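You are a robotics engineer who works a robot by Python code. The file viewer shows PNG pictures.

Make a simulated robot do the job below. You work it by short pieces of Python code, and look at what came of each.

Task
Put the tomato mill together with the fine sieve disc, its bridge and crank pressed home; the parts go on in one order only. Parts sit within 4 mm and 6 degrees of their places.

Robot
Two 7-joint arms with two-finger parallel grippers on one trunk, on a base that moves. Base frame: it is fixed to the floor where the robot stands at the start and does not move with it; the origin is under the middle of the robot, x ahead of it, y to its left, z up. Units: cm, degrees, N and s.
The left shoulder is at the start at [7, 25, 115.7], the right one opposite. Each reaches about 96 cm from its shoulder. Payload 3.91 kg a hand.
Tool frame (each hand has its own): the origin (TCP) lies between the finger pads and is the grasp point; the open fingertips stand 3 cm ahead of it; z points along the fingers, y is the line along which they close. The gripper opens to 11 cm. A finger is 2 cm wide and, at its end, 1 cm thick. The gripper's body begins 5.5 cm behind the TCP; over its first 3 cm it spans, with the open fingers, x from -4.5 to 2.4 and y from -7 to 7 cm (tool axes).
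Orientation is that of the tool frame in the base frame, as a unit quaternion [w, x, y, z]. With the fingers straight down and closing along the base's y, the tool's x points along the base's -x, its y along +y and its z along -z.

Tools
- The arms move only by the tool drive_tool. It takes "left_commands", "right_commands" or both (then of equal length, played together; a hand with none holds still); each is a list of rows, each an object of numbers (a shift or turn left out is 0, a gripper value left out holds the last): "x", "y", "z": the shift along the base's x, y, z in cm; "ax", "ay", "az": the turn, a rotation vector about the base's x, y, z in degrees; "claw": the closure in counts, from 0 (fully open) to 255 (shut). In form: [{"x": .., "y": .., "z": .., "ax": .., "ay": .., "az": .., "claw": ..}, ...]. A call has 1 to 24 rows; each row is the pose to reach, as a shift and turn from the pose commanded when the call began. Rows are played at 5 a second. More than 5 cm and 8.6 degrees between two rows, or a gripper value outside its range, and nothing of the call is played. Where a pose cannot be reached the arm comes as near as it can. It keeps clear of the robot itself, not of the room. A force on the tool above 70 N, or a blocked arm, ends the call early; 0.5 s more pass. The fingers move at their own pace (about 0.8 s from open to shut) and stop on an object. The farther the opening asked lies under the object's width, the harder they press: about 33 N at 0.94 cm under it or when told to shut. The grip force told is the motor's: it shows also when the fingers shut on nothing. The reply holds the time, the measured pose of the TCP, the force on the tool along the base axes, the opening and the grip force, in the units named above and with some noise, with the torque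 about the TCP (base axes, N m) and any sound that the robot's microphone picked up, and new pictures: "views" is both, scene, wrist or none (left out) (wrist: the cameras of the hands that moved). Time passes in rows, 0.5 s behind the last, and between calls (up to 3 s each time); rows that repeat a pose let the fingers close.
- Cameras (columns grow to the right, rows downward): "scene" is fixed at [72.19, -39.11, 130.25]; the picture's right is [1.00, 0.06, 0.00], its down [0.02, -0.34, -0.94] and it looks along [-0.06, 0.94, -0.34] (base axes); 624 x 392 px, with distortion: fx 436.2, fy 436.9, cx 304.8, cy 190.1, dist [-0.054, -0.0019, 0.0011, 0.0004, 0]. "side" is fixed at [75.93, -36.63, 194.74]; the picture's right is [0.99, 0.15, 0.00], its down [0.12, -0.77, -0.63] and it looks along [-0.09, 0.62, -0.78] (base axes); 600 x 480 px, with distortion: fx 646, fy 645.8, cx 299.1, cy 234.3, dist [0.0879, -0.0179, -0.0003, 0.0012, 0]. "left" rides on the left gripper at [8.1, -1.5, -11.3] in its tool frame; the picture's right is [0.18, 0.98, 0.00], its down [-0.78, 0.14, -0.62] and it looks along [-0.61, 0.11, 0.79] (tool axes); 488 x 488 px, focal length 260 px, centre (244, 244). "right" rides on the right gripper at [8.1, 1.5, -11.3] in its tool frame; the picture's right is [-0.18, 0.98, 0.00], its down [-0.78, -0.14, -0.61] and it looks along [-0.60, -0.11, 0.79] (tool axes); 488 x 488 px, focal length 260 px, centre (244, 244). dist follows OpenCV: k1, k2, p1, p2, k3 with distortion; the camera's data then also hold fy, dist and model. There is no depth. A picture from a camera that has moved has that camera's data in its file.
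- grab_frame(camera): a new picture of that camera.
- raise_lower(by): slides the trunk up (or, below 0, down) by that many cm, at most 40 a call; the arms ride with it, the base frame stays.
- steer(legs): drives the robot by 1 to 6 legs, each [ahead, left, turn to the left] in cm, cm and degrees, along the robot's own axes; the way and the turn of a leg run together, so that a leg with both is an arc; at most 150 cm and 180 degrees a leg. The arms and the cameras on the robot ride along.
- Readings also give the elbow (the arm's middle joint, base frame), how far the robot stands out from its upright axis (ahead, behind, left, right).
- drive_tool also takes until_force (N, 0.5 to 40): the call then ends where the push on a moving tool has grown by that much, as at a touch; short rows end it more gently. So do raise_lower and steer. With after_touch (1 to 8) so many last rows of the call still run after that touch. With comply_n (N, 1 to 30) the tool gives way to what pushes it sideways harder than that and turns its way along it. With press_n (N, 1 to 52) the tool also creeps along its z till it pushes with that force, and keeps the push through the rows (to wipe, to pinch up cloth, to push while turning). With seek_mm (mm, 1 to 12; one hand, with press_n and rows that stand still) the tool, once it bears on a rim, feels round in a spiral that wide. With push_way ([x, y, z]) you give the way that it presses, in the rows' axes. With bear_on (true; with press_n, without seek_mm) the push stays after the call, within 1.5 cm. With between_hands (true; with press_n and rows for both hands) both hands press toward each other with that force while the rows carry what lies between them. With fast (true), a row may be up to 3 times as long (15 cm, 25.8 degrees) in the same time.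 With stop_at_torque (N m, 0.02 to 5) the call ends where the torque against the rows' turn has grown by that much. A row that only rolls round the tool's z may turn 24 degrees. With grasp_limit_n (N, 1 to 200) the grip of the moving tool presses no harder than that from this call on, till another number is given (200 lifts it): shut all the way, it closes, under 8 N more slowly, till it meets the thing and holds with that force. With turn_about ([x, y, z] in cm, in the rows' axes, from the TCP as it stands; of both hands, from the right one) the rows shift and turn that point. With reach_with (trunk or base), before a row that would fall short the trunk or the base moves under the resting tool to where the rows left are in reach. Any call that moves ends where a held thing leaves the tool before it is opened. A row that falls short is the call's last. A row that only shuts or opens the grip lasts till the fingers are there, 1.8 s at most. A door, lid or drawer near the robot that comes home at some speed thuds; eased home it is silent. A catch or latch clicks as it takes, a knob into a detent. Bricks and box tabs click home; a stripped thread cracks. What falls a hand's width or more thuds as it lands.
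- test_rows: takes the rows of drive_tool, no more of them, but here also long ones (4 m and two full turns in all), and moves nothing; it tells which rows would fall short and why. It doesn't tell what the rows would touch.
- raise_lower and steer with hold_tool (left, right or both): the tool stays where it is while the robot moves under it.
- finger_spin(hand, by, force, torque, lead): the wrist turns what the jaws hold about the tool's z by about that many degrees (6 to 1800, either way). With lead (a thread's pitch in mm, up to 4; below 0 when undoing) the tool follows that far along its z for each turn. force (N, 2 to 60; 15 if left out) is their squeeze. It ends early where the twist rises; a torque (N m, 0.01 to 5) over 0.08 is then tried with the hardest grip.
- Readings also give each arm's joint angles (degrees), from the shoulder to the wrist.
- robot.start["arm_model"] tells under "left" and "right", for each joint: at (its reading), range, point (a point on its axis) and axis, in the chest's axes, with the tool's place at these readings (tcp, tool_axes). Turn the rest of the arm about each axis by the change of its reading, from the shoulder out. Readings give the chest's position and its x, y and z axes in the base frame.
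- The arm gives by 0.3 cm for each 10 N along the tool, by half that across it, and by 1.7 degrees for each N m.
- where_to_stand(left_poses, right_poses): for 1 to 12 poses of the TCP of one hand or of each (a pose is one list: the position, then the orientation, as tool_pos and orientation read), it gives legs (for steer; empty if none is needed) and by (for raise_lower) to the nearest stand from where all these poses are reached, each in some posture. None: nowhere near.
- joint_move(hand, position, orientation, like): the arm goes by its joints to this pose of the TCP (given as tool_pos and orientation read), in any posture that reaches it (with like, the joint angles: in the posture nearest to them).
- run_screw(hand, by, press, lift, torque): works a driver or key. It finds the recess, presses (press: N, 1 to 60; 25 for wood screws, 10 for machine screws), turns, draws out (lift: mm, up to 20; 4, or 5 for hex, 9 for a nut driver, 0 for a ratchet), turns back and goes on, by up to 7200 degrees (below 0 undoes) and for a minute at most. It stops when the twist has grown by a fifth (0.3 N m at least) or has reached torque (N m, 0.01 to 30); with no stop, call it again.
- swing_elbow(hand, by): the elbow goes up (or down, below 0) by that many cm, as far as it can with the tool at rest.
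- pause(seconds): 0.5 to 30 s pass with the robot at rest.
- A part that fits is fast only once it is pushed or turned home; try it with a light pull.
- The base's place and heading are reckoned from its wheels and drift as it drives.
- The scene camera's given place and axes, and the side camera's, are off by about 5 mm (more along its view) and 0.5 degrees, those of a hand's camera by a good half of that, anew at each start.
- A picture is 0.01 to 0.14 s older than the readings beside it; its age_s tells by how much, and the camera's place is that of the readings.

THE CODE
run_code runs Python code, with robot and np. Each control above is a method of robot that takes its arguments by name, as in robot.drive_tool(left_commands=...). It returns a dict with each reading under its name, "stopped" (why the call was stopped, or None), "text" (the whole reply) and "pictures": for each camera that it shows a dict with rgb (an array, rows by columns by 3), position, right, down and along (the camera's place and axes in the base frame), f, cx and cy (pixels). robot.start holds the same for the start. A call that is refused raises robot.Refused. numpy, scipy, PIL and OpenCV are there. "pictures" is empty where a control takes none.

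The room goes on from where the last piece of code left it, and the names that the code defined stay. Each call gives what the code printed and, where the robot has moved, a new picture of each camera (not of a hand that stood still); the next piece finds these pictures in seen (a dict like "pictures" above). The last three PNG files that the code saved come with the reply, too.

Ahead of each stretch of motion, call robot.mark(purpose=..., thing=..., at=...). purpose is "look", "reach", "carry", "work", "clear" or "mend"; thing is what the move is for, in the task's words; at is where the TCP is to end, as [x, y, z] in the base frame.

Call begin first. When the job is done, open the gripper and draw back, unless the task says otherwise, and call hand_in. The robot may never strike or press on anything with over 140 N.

Request:
begin()

```text
The code runs in /workdir/runs/start0.
clock: 0.0
left_tool_pos: [40.55, 47.51, 118.06]
left_orientation: [0.0, 0.0, 1.0, 0.0]
left_force: [0.7, -0.5, -0.1]
left_moment: [-0.01, 0.0, 0.03]
left_finger_gap: 11.0
left_finger_force: 0.1
left_joint angles: [6.6, 109.5, 14.5, 113.9, 116.6, -100.4, 27.7]
left_elbow: [7.36, 62.3, 129.66]
right_tool_pos: [57.42, 5.95, 118.61]
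right_orientation: [0.0, 0.0, 1.0, -0.001]
right_force: [-0.1, -0.8, 1.0]
right_moment: [0.06, -0.01, 0.0]
right_finger_gap: 10.98
right_finger_force: 0.0
right_joint angles: [97.9, 4.1, -66.3, 77.0, 92.5, -115.3, 75.1]
right_elbow: [46.64, -25.88, 122.16]
trunk travel left (down, up): [-59.2, 34.8]
robot x, y, heading: [0.39, 0.05, -0.1]
stands out: [62.4, 29.0, 71.0, 33.7]
chest position: [0.35, 0.24, 115.73]
chest axes: [[1.0, 0.0, -0.0033], [0.0, 1.0, -0.002], [0.0033, 0.002, 1.0]]
at 0 s; pictures: scene, right, left, side
```

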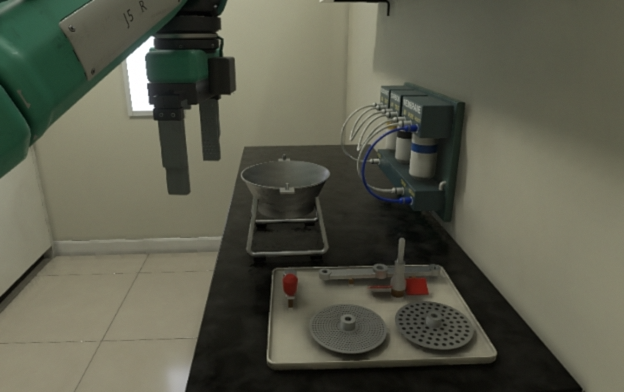

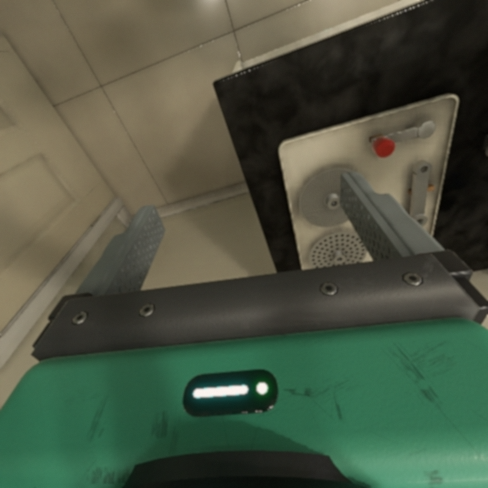

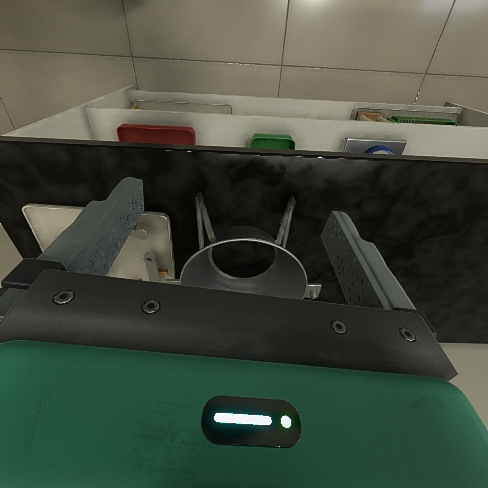

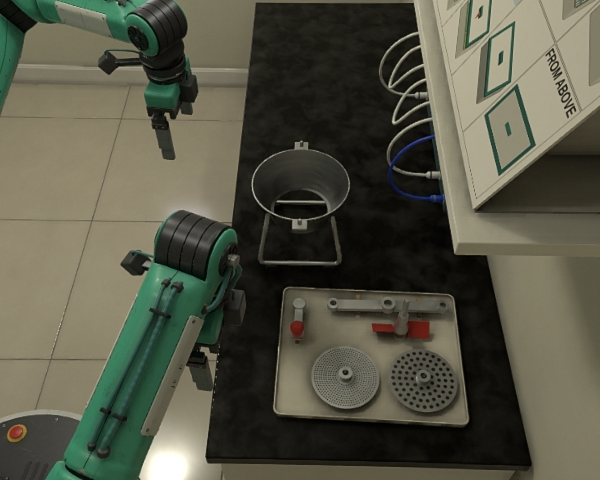

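```python
from PIL import Image
import cv2
S=robot.start
print(S.keys())
for k,v in S['pictures'].items():
    print(k,{a:b for a,b in v.items() if a!='rgb'}, v['rgb'].shape)
print(S['arm_model'])
def crop(p,box,name,s=4):
    im=Image.fromarray(p['rgb'] if isinstance(p,dict) else p).crop(box)
    im=im.resize((int(im.width*s),int(im.height*s)),Image.BICUBIC); im.save(name)
crop(S['pictures']['side'],(260,270,480,440),'a.png',5)
crop(S['pictures']['scene'],(255,225,505,380),'b.png',5)
crop(S['pictures']['side'],(230,130,370,280),'c.png',6)
```

```text
dict_keys(['stopped', 'text', 'clock', 'left_tool_pos', 'left_orientation', 'left_force', 'left_moment', 'left_finger_gap', 'left_finger_force', 'left_joint angles', 'left_elbow', 'right_tool_pos', 'right_orientation', 'right_force', 'right_moment', 'right_finger_gap', 'right_finger_force', 'right_joint angles', 'right_elbow', 'trunk travel left (down, up)', 'robot x, y, heading', 'stands out', 'chest position', 'chest axes', 'pictures', 'arm_model'])
scene {'position': array([ 72.19, -39.11, 130.25]), 'right': array([0.9982, 0.0594, 0.    ]), 'down': array([ 0.0203, -0.3403, -0.9401]), 'along': array([-0.0559,  0.9384, -0.3409]), 'f': 436.2, 'cx': 304.8, 'cy': 190.1, 'fy': 436.9, 'dist': array([-0.054 , -0.0019,  0.0011,  0.0004,  0.    ]), 'model': 'radial', 'age_s': 0.032} (392, 624, 3)
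right {'position': array([ 49.45,   7.53, 129.81]), 'right': array([1.773e-01, 9.842e-01, 2.000e-04]), 'down': array([ 0.7763, -0.14  ,  0.6147]), 'along': array([ 0.605 , -0.1088, -0.7888]), 'f': 260.5, 'cx': 244.0, 'cy': 244.0, 'age_s': 0.021} (488, 488, 3)
left {'position': array([ 32.52,  46.02, 129.24]), 'right': array([-0.1781,  0.984 , -0.001 ]), 'down': array([0.776 , 0.1411, 0.6148]), 'along': array([ 0.6051,  0.1088, -0.7887]), 'f': 260.5, 'cx': 244.0, 'cy': 244.0, 'age_s': 0.038} (488, 488, 3)
side {'position': array([ 75.93, -36.63, 194.74]), 'right': array([0.9887, 0.15  , 0.    ]), 'down': array([ 0.1164, -0.7672, -0.6308]), 'along': array([-0.0946,  0.6237, -0.7759]), 'f': 646.0, 'cx': 299.1, 'cy': 234.3, 'fy': 645.8, 'dist': array([ 0.0879, -0.0179, -0.0003,  0.0012,  0.    ]), 'model': 'radial', 'age_s': 0.03} (480, 600, 3)
{'left': {'at': [6.64, 109.45, 14.46, 113.87, 116.63, -100.41, 27.71], 'range': [[-66.0, 170.0], [-23.0, 147.0], [-147.0, 147.0], [2.0, 144.0], [-164.0, 164.0], [-115.0, 115.0], [-172.0, 172.0]], 'point': [[6.62, 17.21, 0.09], [6.62, 24.77, 0.1], [6.14, 36.08, 4.09], [6.9, 62.3, 14.1], [17.88, 58.53, 17.18], [39.76, 47.01, 21.81], [39.79, 47.03, 16.31]], 'axis': [[0.0, -1.0, -0.002], [0.9929, -0.0002, 0.1188], [0.0396, -0.9423, -0.3325], [0.3564, 0.3242, -0.8763], [-0.8697, 0.4579, -0.1843], [-0.465, -0.8853, -0.0053], [-0.0057, -0.003, 1.0]], 'slides': [False, False, False, False, False, False, False], 'tcp': [39.87, 47.07, 2.81], 'tool_axes': [[-1.0, 0.0001, -0.0057], [0.0001, 1.0, 0.003], [0.0057, 0.003, -1.0]]}, 'right': {'at': [97.88, 4.1, -66.27, 76.97, 92.48, -115.26, 75.05], 'range': [[-66.0, 170.0], [-23.0, 147.0], [-147.0, 147.0], [2.0, 144.0], [-164.0, 164.0], [-115.0, 115.0], [-172.0, 172.0]], 'point': [[6.62, -17.67, 0.02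], [6.62, -25.23, 0.01], [18.47, -26.09, 1.68], [46.14, -26.27, 6.42], [50.79, -16.49, 11.6], [56.6, 5.46, 22.43], [56.63, 5.48, 16.93]], 'axis': [[0.0, -1.0, -0.002], [0.1403, 0.0019, -0.9901], [0.9876, -0.0717, 0.1398], [-0.157, -0.4032, 0.9015], [0.2308, 0.8726, 0.4305], [0.9662, -0.2579, 0.0048], [0.0057, 0.0028, -1.0]], 'slides': [False, False, False, False, False, False, False], 'tcp': [56.71, 5.52, 3.43], 'tool_axes': [[-1.0, 0.0, -0.0057], [0.0, 1.0, 0.0028], [0.0057, 0.0028, -1.0]]}}
at 0 s; pictures: a.png, b.png, c.png
```

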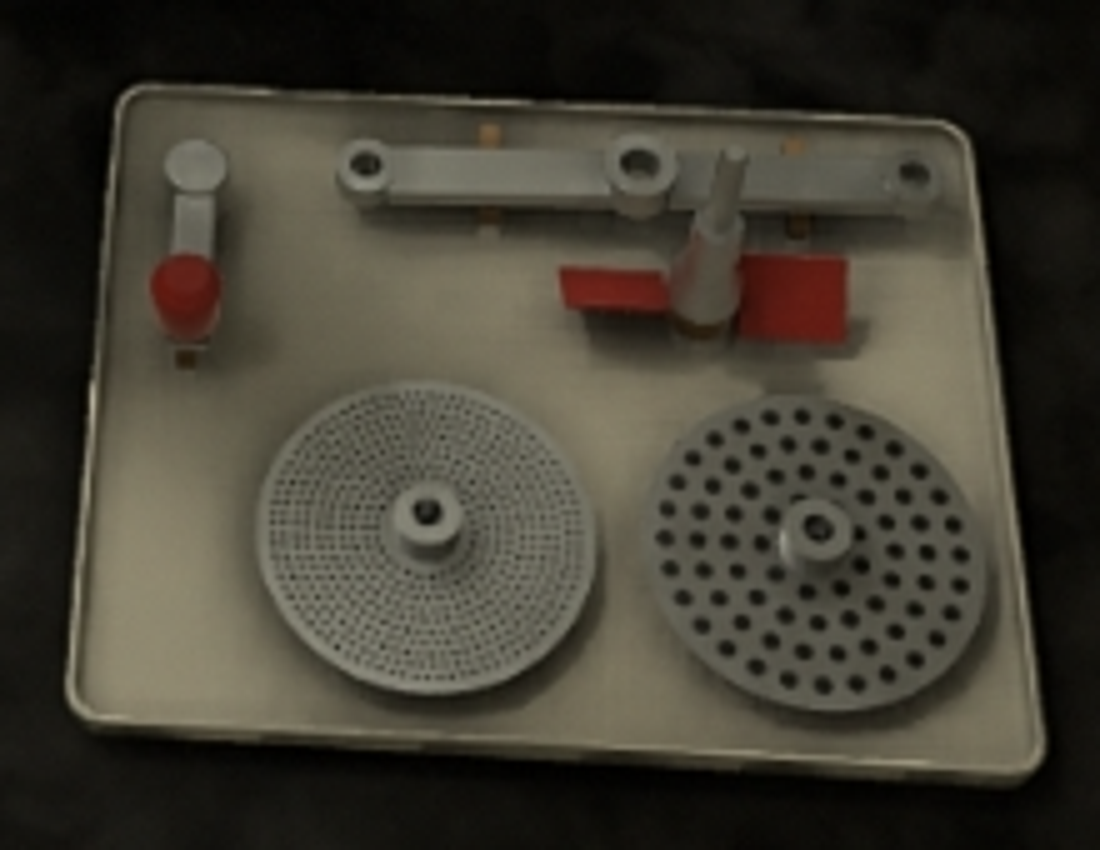

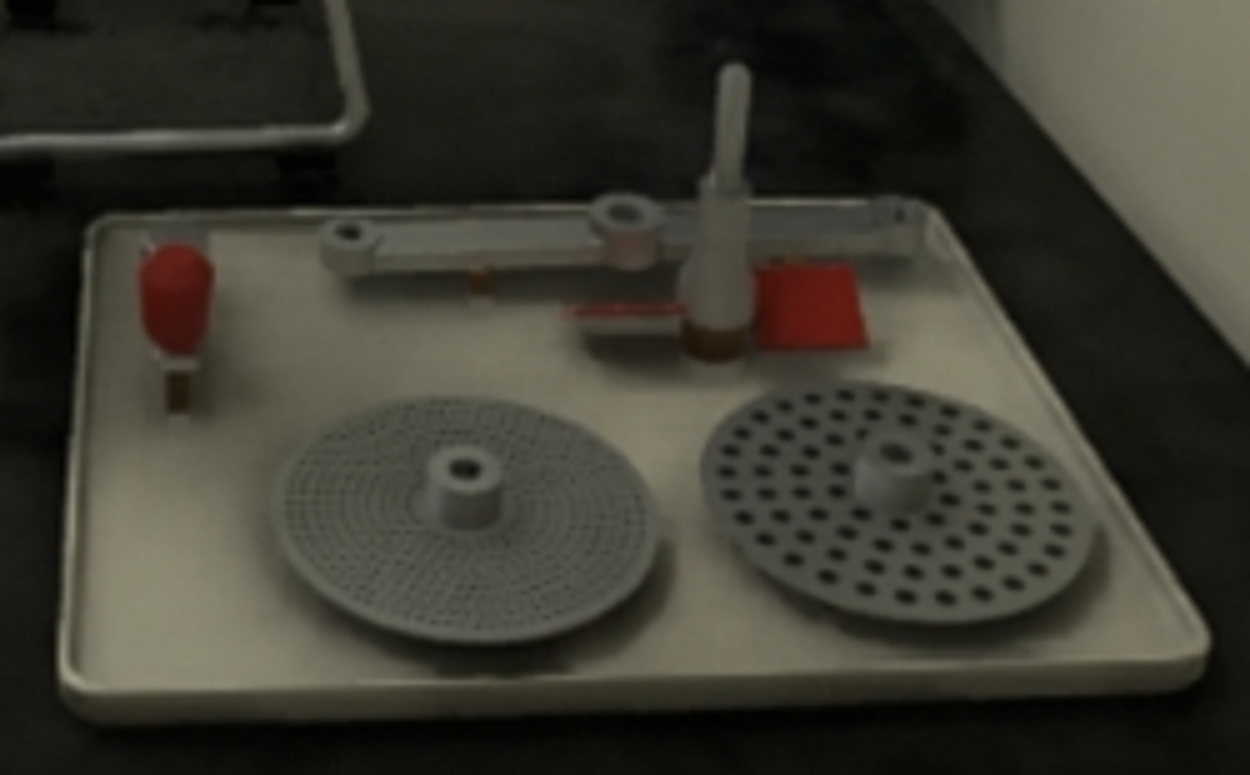

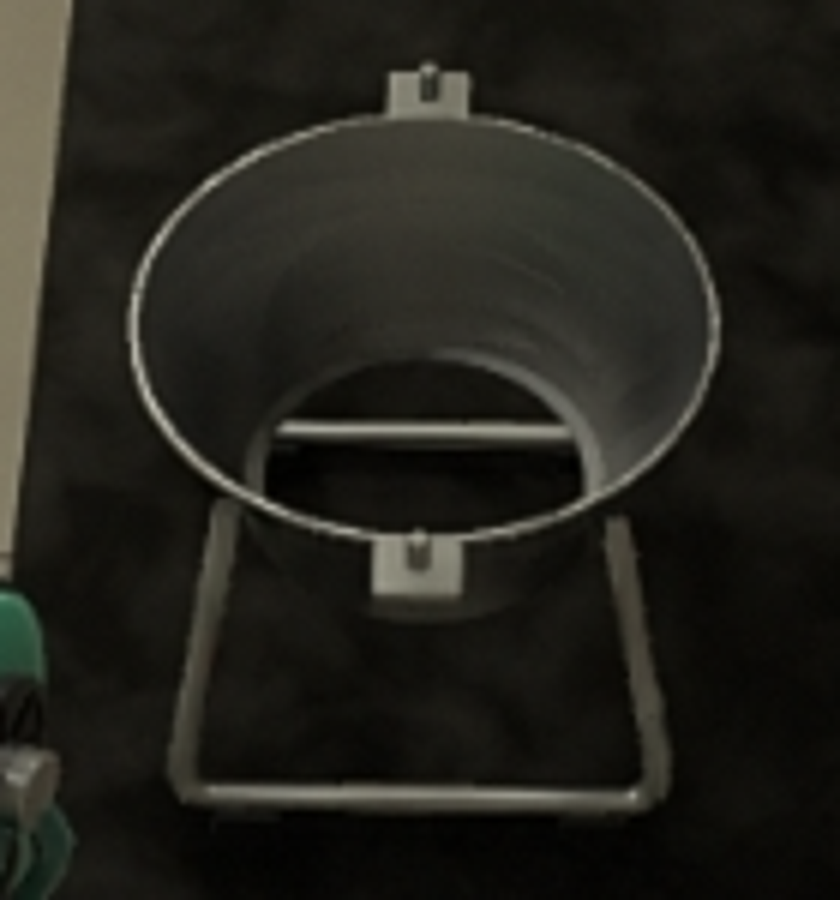

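```python
from scipy.spatial.transform import Rotation as Rot
from scipy.optimize import least_squares
def grab(cam,n=1):
    acc=None
    for i in range(n):
        r=robot.grab_frame(camera=cam); p=r['pictures'][cam]
        acc=p['rgb'].astype(float) if acc is None else acc+p['rgb']
    p=dict(p); p['rgb']=np.clip(acc/n+.5,0,255).astype(np.uint8); p['flt']=acc/n
    return p
def Kof(p):
    return np.array([[p['f'],0,p['cx']],[0,p.get('fy',p['f']),p['cy']],[0,0,1]],float), np.array(p.get('dist',np.zeros(5)),float)
def Rof(p):
    M=np.array([p['right'],p['down'],p['along']],float); u,s,vt=np.linalg.svd(M); return u@vt
def ray(p,uv):
    K,d=Kof(p); n=cv2.undistortPoints(np.array([[uv]],float),K,d)[0,0]
    v=Rof(p).T@np.array([n[0],n[1],1.]); return np.array(p['position'],float), v/np.linalg.norm(v)
def proj(p,X):
    X=np.atleast_2d(np.array(X,float)); K,d=Kof(p); Xc=(X-np.array(p['position']))@Rof(p).T
    return cv2.projectPoints(Xc,np.zeros(3),np.zeros(3),K,d)[0][:,0]
def tri(obs):
    A=np.zeros((3,3));b=np.zeros(3);rs=[ray(p,uv) for p,uv in obs]
    for o,v in rs:
        M=np.eye(3)-np.outer(v,v);A+=M;b+=M@o
    X=np.linalg.solve(A,b)
    return X.round(2),[round(float(np.linalg.norm(np.cross(X-o,v))),2) for o,v in rs]
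def onz(p,uv,z):
    o,v=ray(p,uv); return (o+v*(z-o[2])/v[2]).round(2)
def crop(p,box,name,s=4,gamma=1.0):
    a=p['rgb'] if isinstance(p,dict) else p
    if gamma!=1: a=(255*(a/255.)**gamma).astype(np.uint8)
    im=Image.fromarray(a).crop(box)
    im=im.resize((int(im.width*s),int(im.height*s)),Image.BICUBIC); im.save(name)
def un(box,s,uv): return (box[0]+(uv[0]+.5)/s-.5, box[1]+(uv[1]+.5)/s-.5)
P0={c:grab(c,8) for c in ['scene','side','left','right']}
sd=lambda u,v:(P0['side'],un((260,270),5,(u,v)))
sc=lambda u,v:(P0['scene'],un((255,225),5,(u,v)))
for n,a,b in [('fine hub top',(427,512),(465,468)),('coarse hub',(819,527),(897,452)),('bridge L',(365,163),(349,233)),('bridge mid',(639,162),(626,213)),('bridge R',(912,173),(897,212)),('shaft top',(735,155),(735,70)),('knob top',(186,280),(175,258))]:
    print(n,tri([sd(*a),sc(*b)]))
crop(P0['scene'],(230,145,345,275),'a.png',8,0.7)
crop(P0['right'],(270,80,470,280),'b.png',5,0.8)
crop(P0['left'],(120,170,340,320),'c.png',5,0.7)
print(robot.grab_frame(camera='side')['text'])
```

```text
fine hub top (array([75.72, 18.76, 87.88]), [0.21, 0.21])
coarse hub (array([89.69, 20.53, 87.67]), [0.25, 0.25])
bridge L (array([71.78, 33.45, 87.62]), [0.18, 0.18])
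bridge mid (array([82.37, 34.94, 87.95]), [0.19, 0.19])
bridge R (array([92.99, 36.39, 87.48]), [0.15, 0.15])
shaft top (array([85.19, 30.06, 96.49]), [0.24, 0.24])
knob top (array([66.  , 24.79, 91.54]), [0.18, 0.18])
taken
at 0 s; pictures: a.png, b.png, c.png
```

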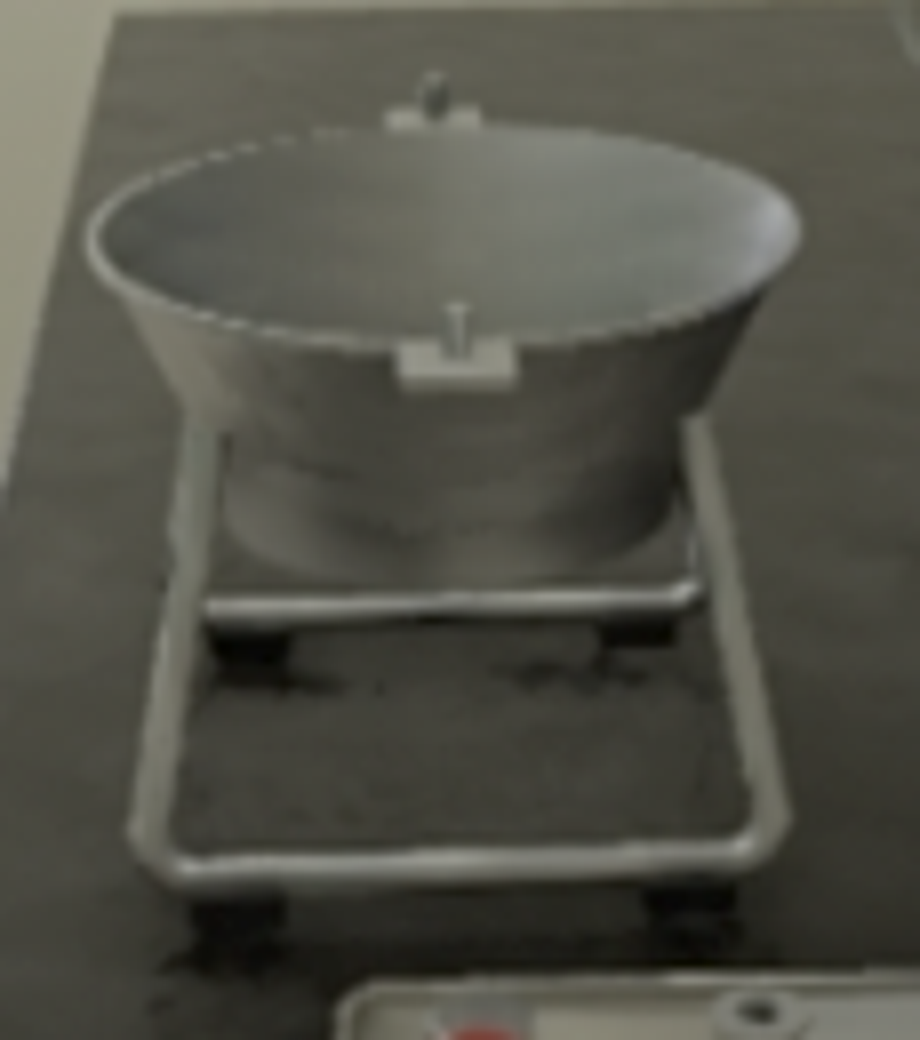

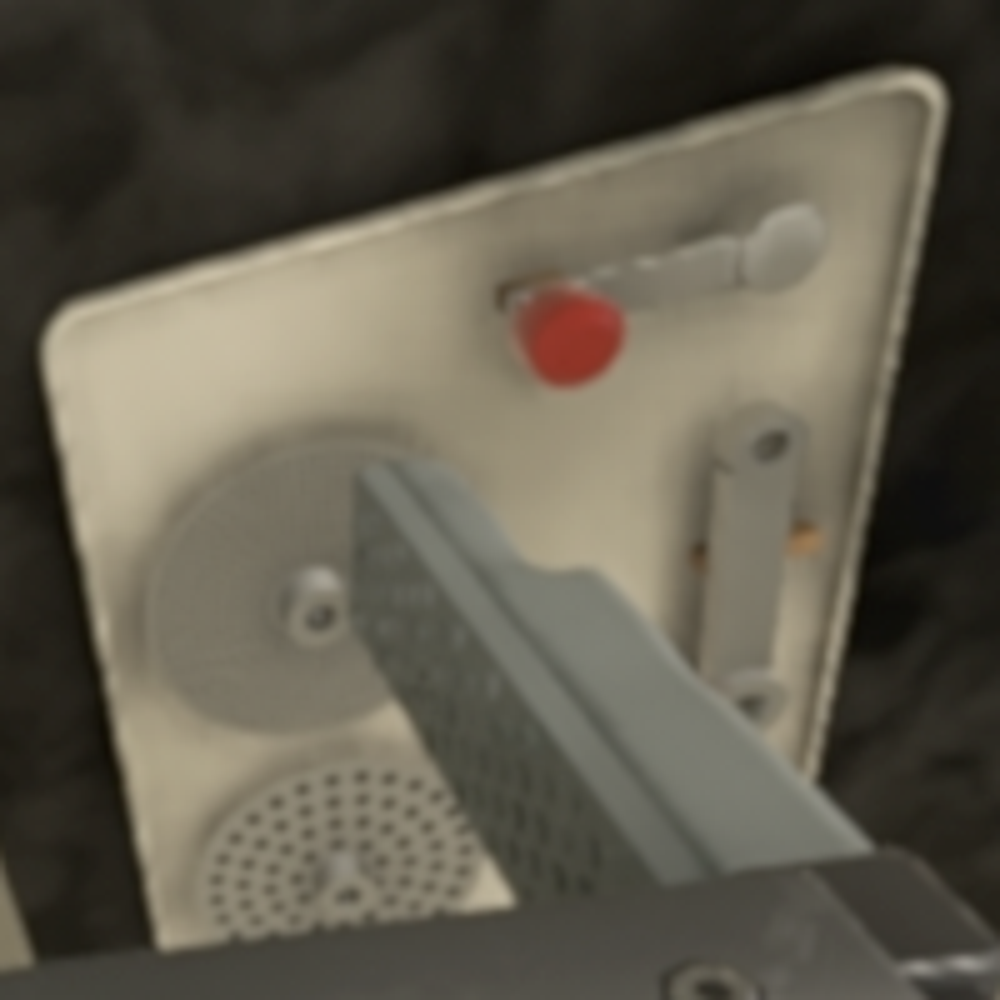

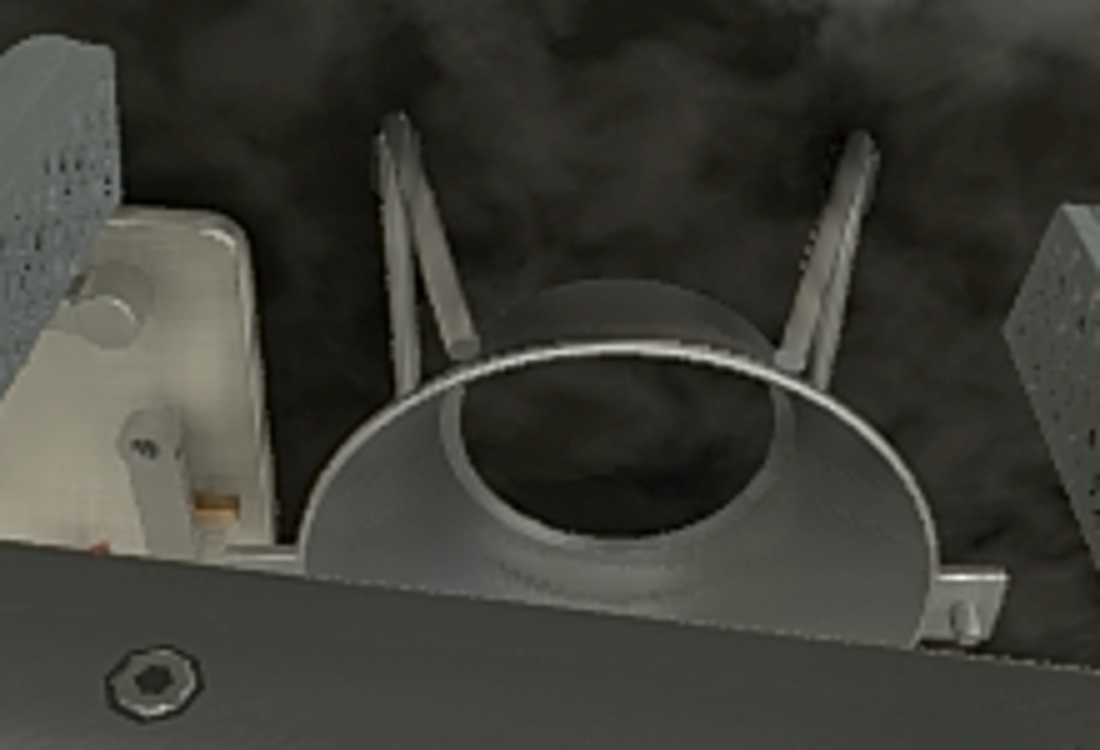

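```python
B={'side':((260,270),5),'scene':((255,225),5),'right':((270,80),5),'left':((120,170),5),'side2':((230,130),6),'scene2':((230,145),8)}
def O(k,u,v): return (k.rstrip('2'),un(B[k][0],B[k][1],(u,v)))
pts={'fine':[O('side',427,512),O('scene',465,468),O('right',320,613)],
'coarse':[O('side',819,527),O('scene',897,452),O('right',348,890)],
'bL':[O('side',365,163),O('scene',349,233),O('right',769,443),O('left',143,447)],
'bM':[O('side',639,162),O('scene',626,213)],
'bR':[O('side',912,173),O('scene',897,212)],
'cap':[O('side',196,165),O('right',779,252),O('left',104,322)],
'pinF':[O('side2',429,68),O('scene2',433,78),O('left',970,635)],
'pinN':[O('side2',419,535),O('scene2',457,308)],
'tabN1':[O('side2',372,594),O('scene2',400,378)],
'tabN2':[O('side2',463,595),O('scene2',518,374)],
'tabF1':[O('side2',389,72),O('scene2',386,112),O('left',1007,576)],
'tabF2':[O('side2',469,73),O('scene2',479,109)],
'shaft':[O('side',735,155),O('scene',735,70)],
}
for n,o in pts.items(): print(n,tri([(P0[c],uv) for c,uv in o]))
crop(P0['scene'],(130,20,260,210),'a.png',5,0.7)
crop(P0['side'],(90,0,270,180),'b.png',5,0.7)
crop(P0['side'],(100,200,280,400),'c.png',5,0.7)
```

```text
fine (array([75.68, 19.54, 87.04]), [0.41, 0.26, 0.2])
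coarse (array([89.81, 21.2 , 86.96]), [0.4, 0.27, 0.17])
bL (array([71.52, 33.14, 88.1 ]), [0.46, 0.26, 0.8, 0.49])
bM (array([82.37, 34.94, 87.95]), [0.19, 0.19])
bR (array([92.99, 36.39, 87.48]), [0.15, 0.15])
cap (array([64.97, 31.91, 88.58]), [0.54, 0.59, 0.33])
pinF (array([ 61.21,  62.14, 102.56]), [0.17, 0.15, 0.05])
pinN (array([ 64.01,  41.3 , 102.42]), [0.16, 0.16])
tabN1 (array([ 62.76,  39.75, 101.14]), [0.16, 0.16])
tabN2 (array([ 65.59,  40.12, 101.17]), [0.15, 0.15])
tabF1 (array([ 59.67,  63.08, 101.27]), [0.17, 0.19, 0.06])
tabF2 (array([ 62.41,  63.79, 101.11]), [0.13, 0.13])
shaft (array([85.19, 30.06, 96.49]), [0.24, 0.24])
at 0 s; pictures: a.png, b.png, c.png
```

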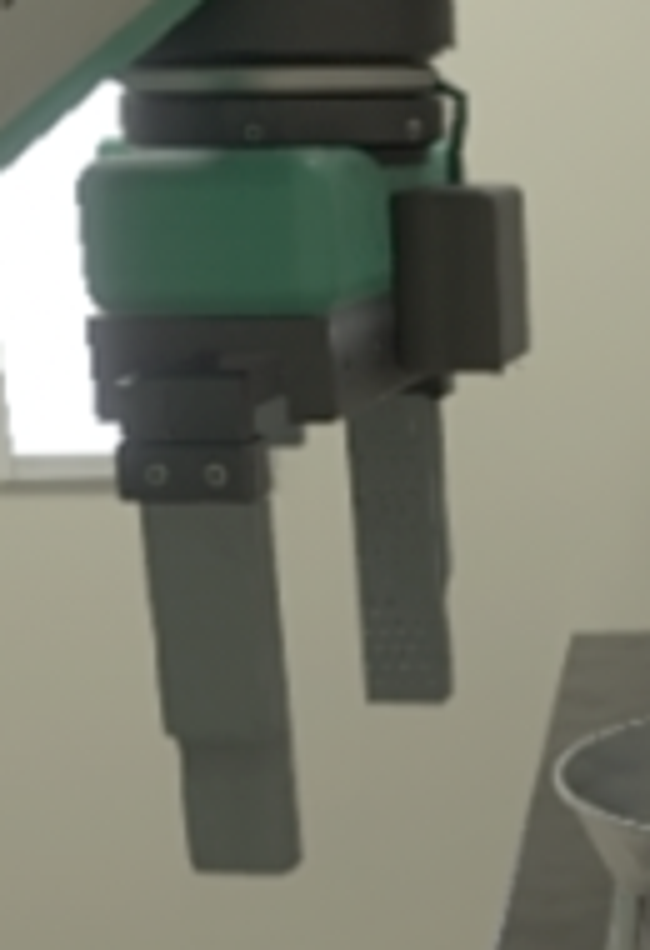

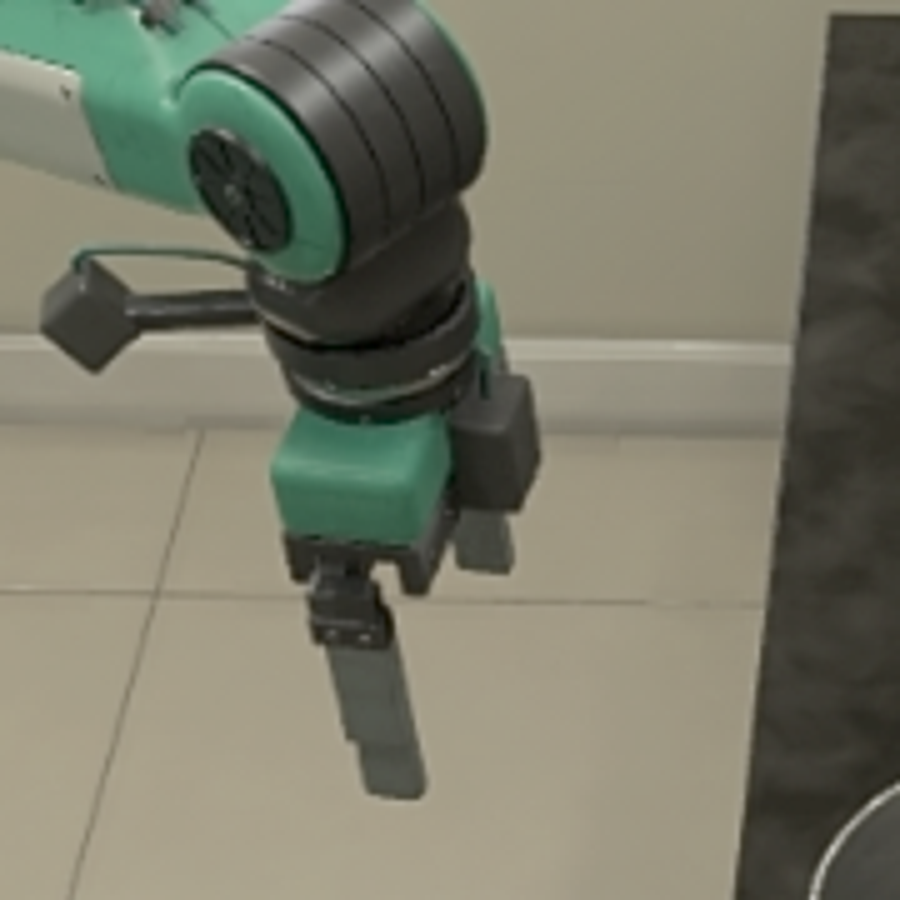

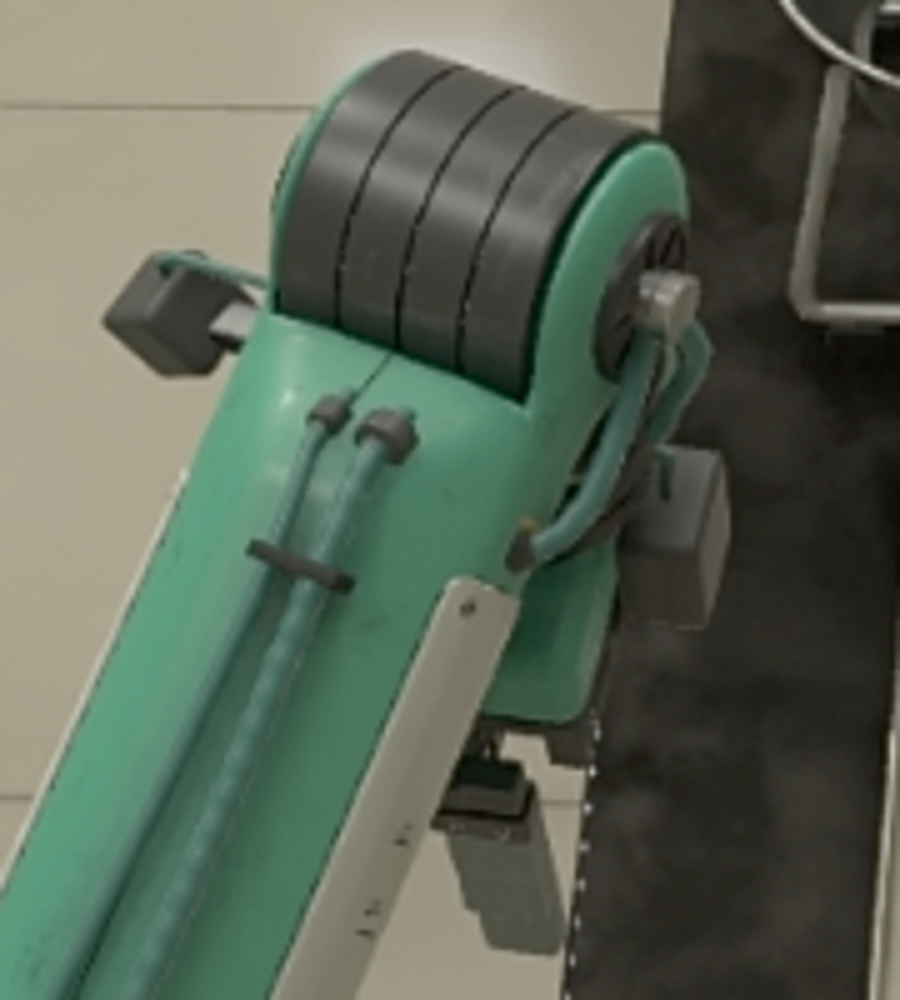

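```python
from PIL import ImageDraw
def Rq(q): return Rot.from_quat([q[1],q[2],q[3],q[0]])
def qR(R):
    q=R.as_quat(); return [q[3],q[0],q[1],q[2]]
def over(p,box,name,s=4,gamma=1.0,lines=[],dots=[]):
    a=p['rgb']
    if gamma!=1: a=(255*(a/255.)**gamma).astype(np.uint8)
    im=Image.fromarray(a).crop(box); im=im.resize((int(im.width*s),int(im.height*s)),Image.BICUBIC)
    d=ImageDraw.Draw(im); f=lambda uv:((uv[0]-box[0]+.5)*s-.5,(uv[1]-box[1]+.5)*s-.5)
    cols=['red','cyan','yellow','magenta','lime']
    for i,L in enumerate(lines): d.line([f(u) for u in proj(p,L)],fill=cols[i%5],width=1)
    for X in dots:
        u,v=f(proj(p,X)[0]); d.ellipse([u-2,v-2,u+2,v+2],fill='red')
    im.save(name)
def tips(r,h):
    R=Rq(r[h+'_orientation']);t=np.array(r[h+'_tool_pos']);g=r[h+'_finger_gap']/2
    return [R.apply([[-1,s*g,3],[1,s*g,3],[1,s*(g+1),3],[-1,s*(g+1),3],[-1,s*g,3],[-1,s*g,-3],[1,s*g,-3],[1,s*g,3]])+t for s in (1,-1)]
over(P0['scene'],(130,90,260,210),'a.png',7,0.7,tips(S,'right'))
over(P0['side'],(130,90,220,180),'b.png',8,0.7,tips(S,'left'))
over(P0['left'],(0,140,488,340),'c.png',3,0.7,tips(S,'left'))
# counter edge, wall shelf
for uv in [(207,459),(256,4),(530,466),(487,258)]: print(uv,onz(P0['side'],uv,84.5))
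print(tri([(P0['side'],(256,4)),(P0['scene'],(244,146))]))
print(tri([(P0['side'],(207,459)),(P0['right'],(214,82))]))
def qdown(yaw): return qR(Rot.from_euler('z',yaw,degrees=True)*Rq([0,0,1,0]))
poses=[[75.7,19.3,89]+qdown(8),[85.2,30,94]+qdown(8),[82.4,35,89]+qdown(8),[65,32,89]+qdown(8),[62.6,51.7,97]+qdown(8),[62.6,51.7,104]+qdown(98),[62.6,51.7,120]+qdown(8)]
print(robot.where_to_stand(left_poses=poses)['text'])
```

```text
(207, 459) [54.38  0.95 84.5 ]
(256, 4) [ 35.89 139.51  84.5 ]
(530, 466) [108.21   8.29  84.5 ]
(487, 258) [102.81  51.54  84.5 ]
(array([ 35.9 , 138.87,  84.89]), [0.12, 0.12])
(array([53.72,  1.98, 81.39]), [0.07, 0.07])
legs: [[15.0, 0.0, 0.0]]
by: 0.0
at 0 s; pictures: scene, side, a.png, b.png, c.png
```

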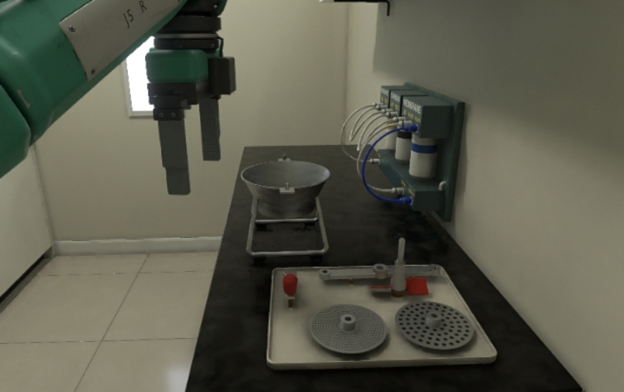

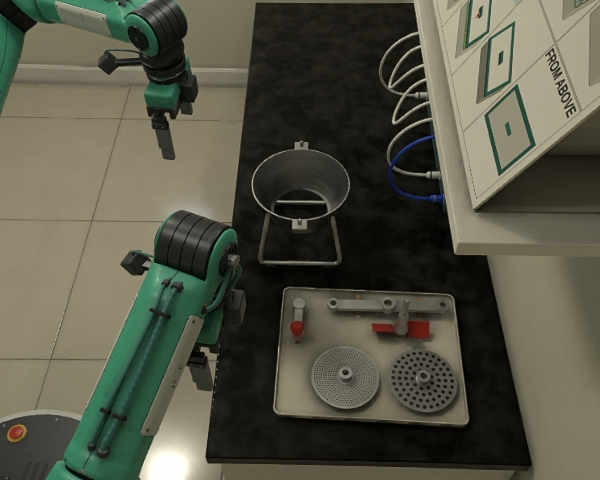

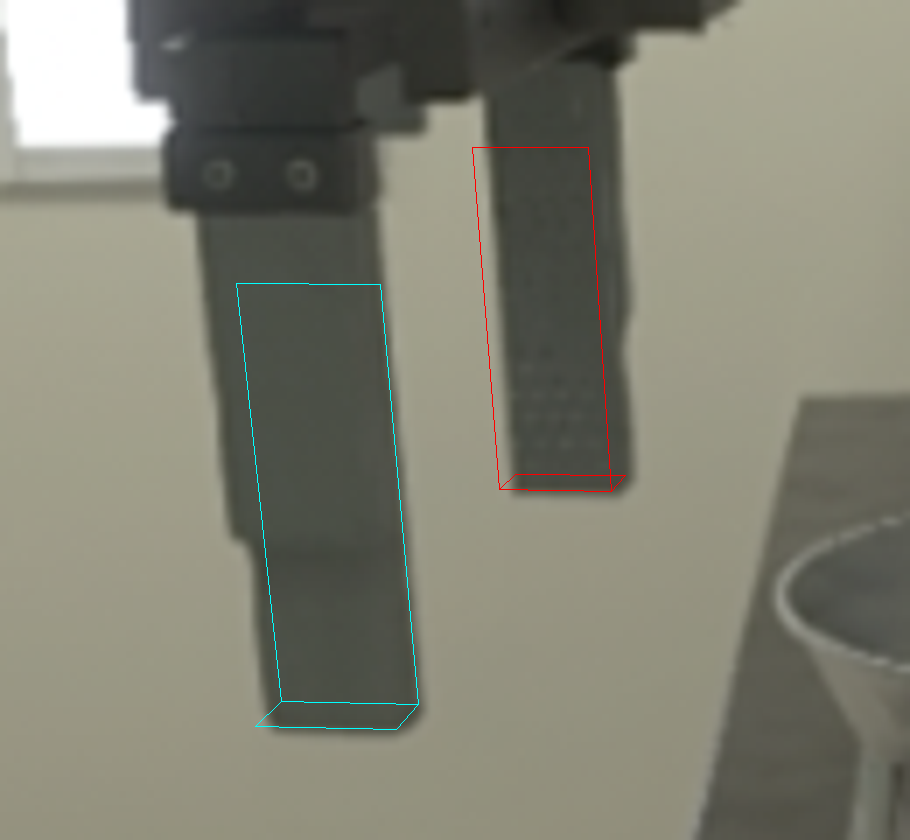

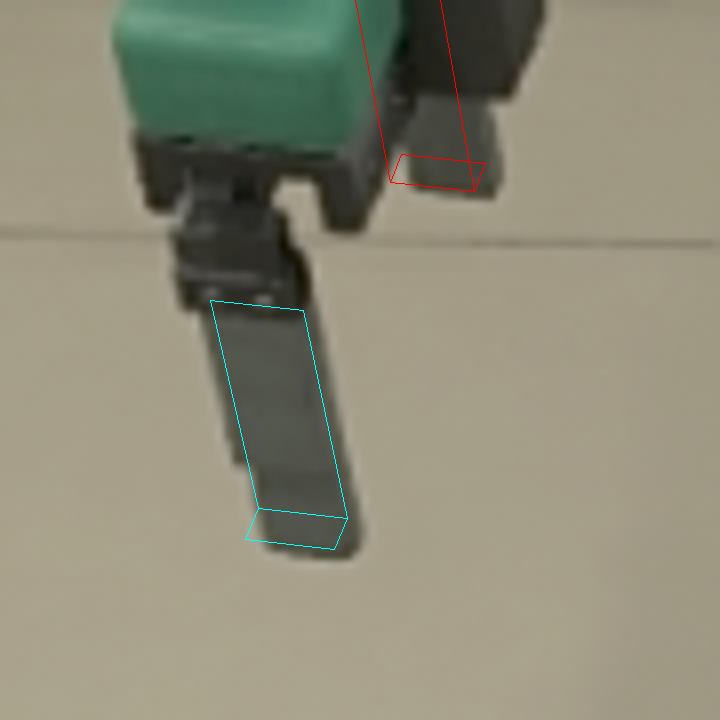

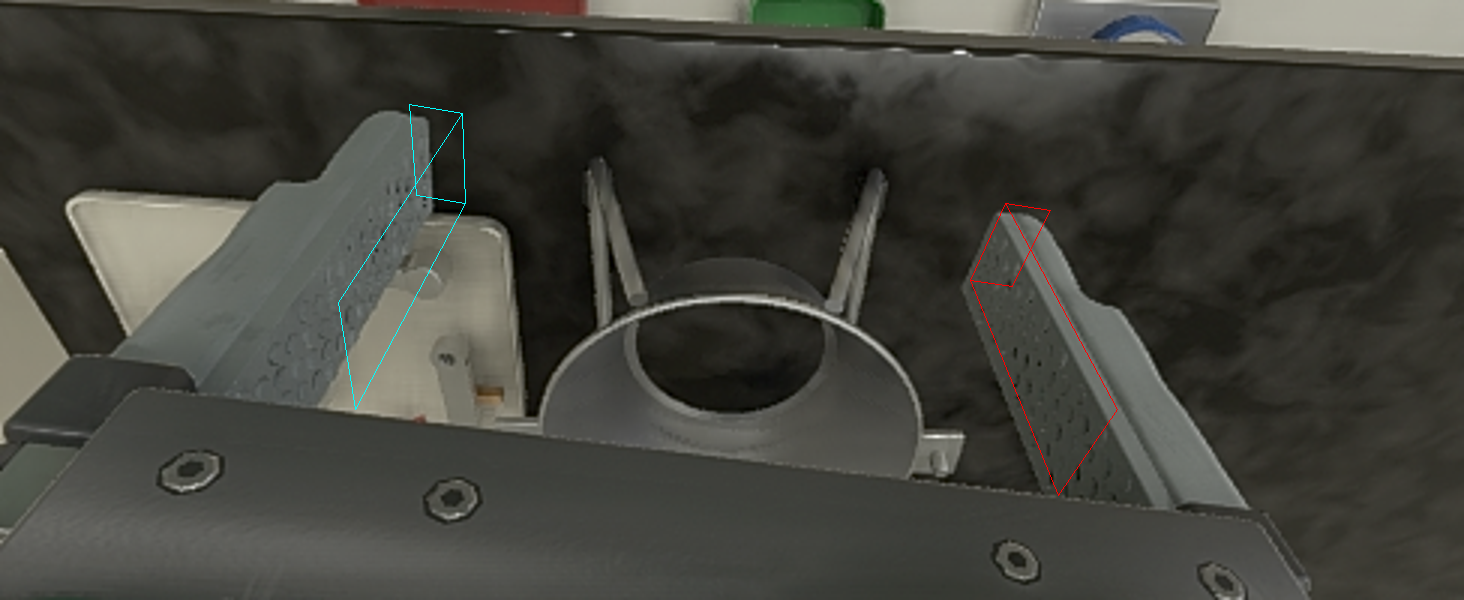

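```python
AM=S['arm_model']
def fk(h,q):
    m=AM[h];R=Rot.identity();t=np.zeros(3);el=None
    for i in range(7):
        a=np.array(m['axis'][i]);p=np.array(m['point'][i])
        if i==3: el=R.apply(p)+t
        Ri=Rot.from_rotvec(a/np.linalg.norm(a)*np.radians(q[i]-m['at'][i]));ti=p-Ri.apply(p)
        t=R.apply(ti)+t;R=R*Ri
    return R.apply(m['tcp'])+t,R*Rot.from_matrix(np.array(m['tool_axes']).T),el
def ik(h,pos,R,q0):
    lo,hi=np.array(AM[h]['range']).T
    def f(q):
        p,Rr,_=fk(h,q);return np.r_[p-pos,(Rr*R.inv()).as_rotvec()*57,(q-q0)*0.002]
    s=least_squares(f,np.clip(q0,lo+.5,hi-.5),bounds=(lo,hi));return s.x,np.linalg.norm(s.fun[:6])
q=np.array(AM['left']['at']);ch=np.array([15.35,.24,115.73])
for p,yaw in [([75.7,19.3,89],0),([62.6,51.7,112],0),([62.6,51.7,97],0),([85.2,30,93],8),([62.6,51.7,116],8),([82.4,35,89],8),([62.6,51.7,112],98),([62.6,51.7,104],98),([65,32,89],98),([82.4,35,89],8),([62.6,51.7,112],-82),([65,32,89],-82)]:
    q,e=ik('left',np.array(p)-ch,Rq(qdown(yaw)),q);print(p,yaw,q.round(),round(e,2),(fk('left',q)[2]+ch).round())
def circ(c,r,n=(0,0,1),N=72):
    n=np.array(n,float);n/=np.linalg.norm(n);a=np.cross([0,1,0],n);a/=np.linalg.norm(a);b=np.cross(n,a)
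    t=np.linspace(0,2*np.pi,N+1);return np.array(c)+r*(np.outer(np.cos(t),a)+np.outer(np.sin(t),b))
L=[circ([62.6,51.7,101.2],9.6),circ([62.6,51.7,92.5],5.7),circ([62.6,51.7,92.5],6.4),circ([75.72,18.76,86.1],6.1),circ([75.72,18.76,87.88],1.2)]
over(P0['scene'],(230,145,400,365),'a.png',5,0.7,L)
over(P0['side'],(230,130,400,420),'b.png',4,0.7,L)
over(P0['left'],(120,170,340,320),'c.png',5,0.7,L)
print(onz(P0['side'],(75,418),30),onz(P0['side'],(40,411),30))
```

```text
[75.7, 19.3, 89] 0 [-66. 147.  45. 100. 108. -57.  54.] 2.77 [ 54.  46. 129.]
[62.6, 51.7, 112] 0 [ -39.  101.   54.  103.  102. -103.   23.] 0.0 [ 29.  64. 123.]
[62.6, 51.7, 97] 0 [-50.  98.  46. 108.  94. -85.  23.] 0.0 [ 28.  64. 119.]
[85.2, 30, 93] 8 [-66. 147.  42.  79. 120. -63.  38.] 1.64 [ 54.  46. 129.]
[62.6, 51.7, 116] 8 [ -31.  104.   49.  101.  106. -105.   30.] 0.0 [ 29.  63. 125.]
[82.4, 35, 89] 8 [-66. 146.  33.  80. 123. -55.  33.] 0.0 [ 53.  46. 128.]
[62.6, 51.7, 112] 98 [-11. 147. -15. 103. 147. -60.  92.] 0.0 [ 30.  47. 148.]
[62.6, 51.7, 104] 98 [-18. 145. -16. 107. 144. -49.  94.] 0.0 [ 34.  49. 146.]
[65, 32, 89] 98 [-47. 147.  13. 116. 115. -36. 143.] 0.0 [ 48.  46. 138.]
[82.4, 35, 89] 8 [-66. 146.  33.  80. 123. -55.  33.] 0.0 [ 53.  46. 128.]
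[62.6, 51.7, 112] -82 [ -31.  103.   44.  103.  104. -100.  -60.] 0.0 [ 28.  64. 124.]
[65, 32, 89] -82 [-65. 124.  45. 116.  93. -63. -28.] 0.0 [ 44.  57. 125.]
[ 6.77 25.19 30.  ] [-3.02 25.8  30.  ]
at 0 s; pictures: a.png, b.png, c.png
```

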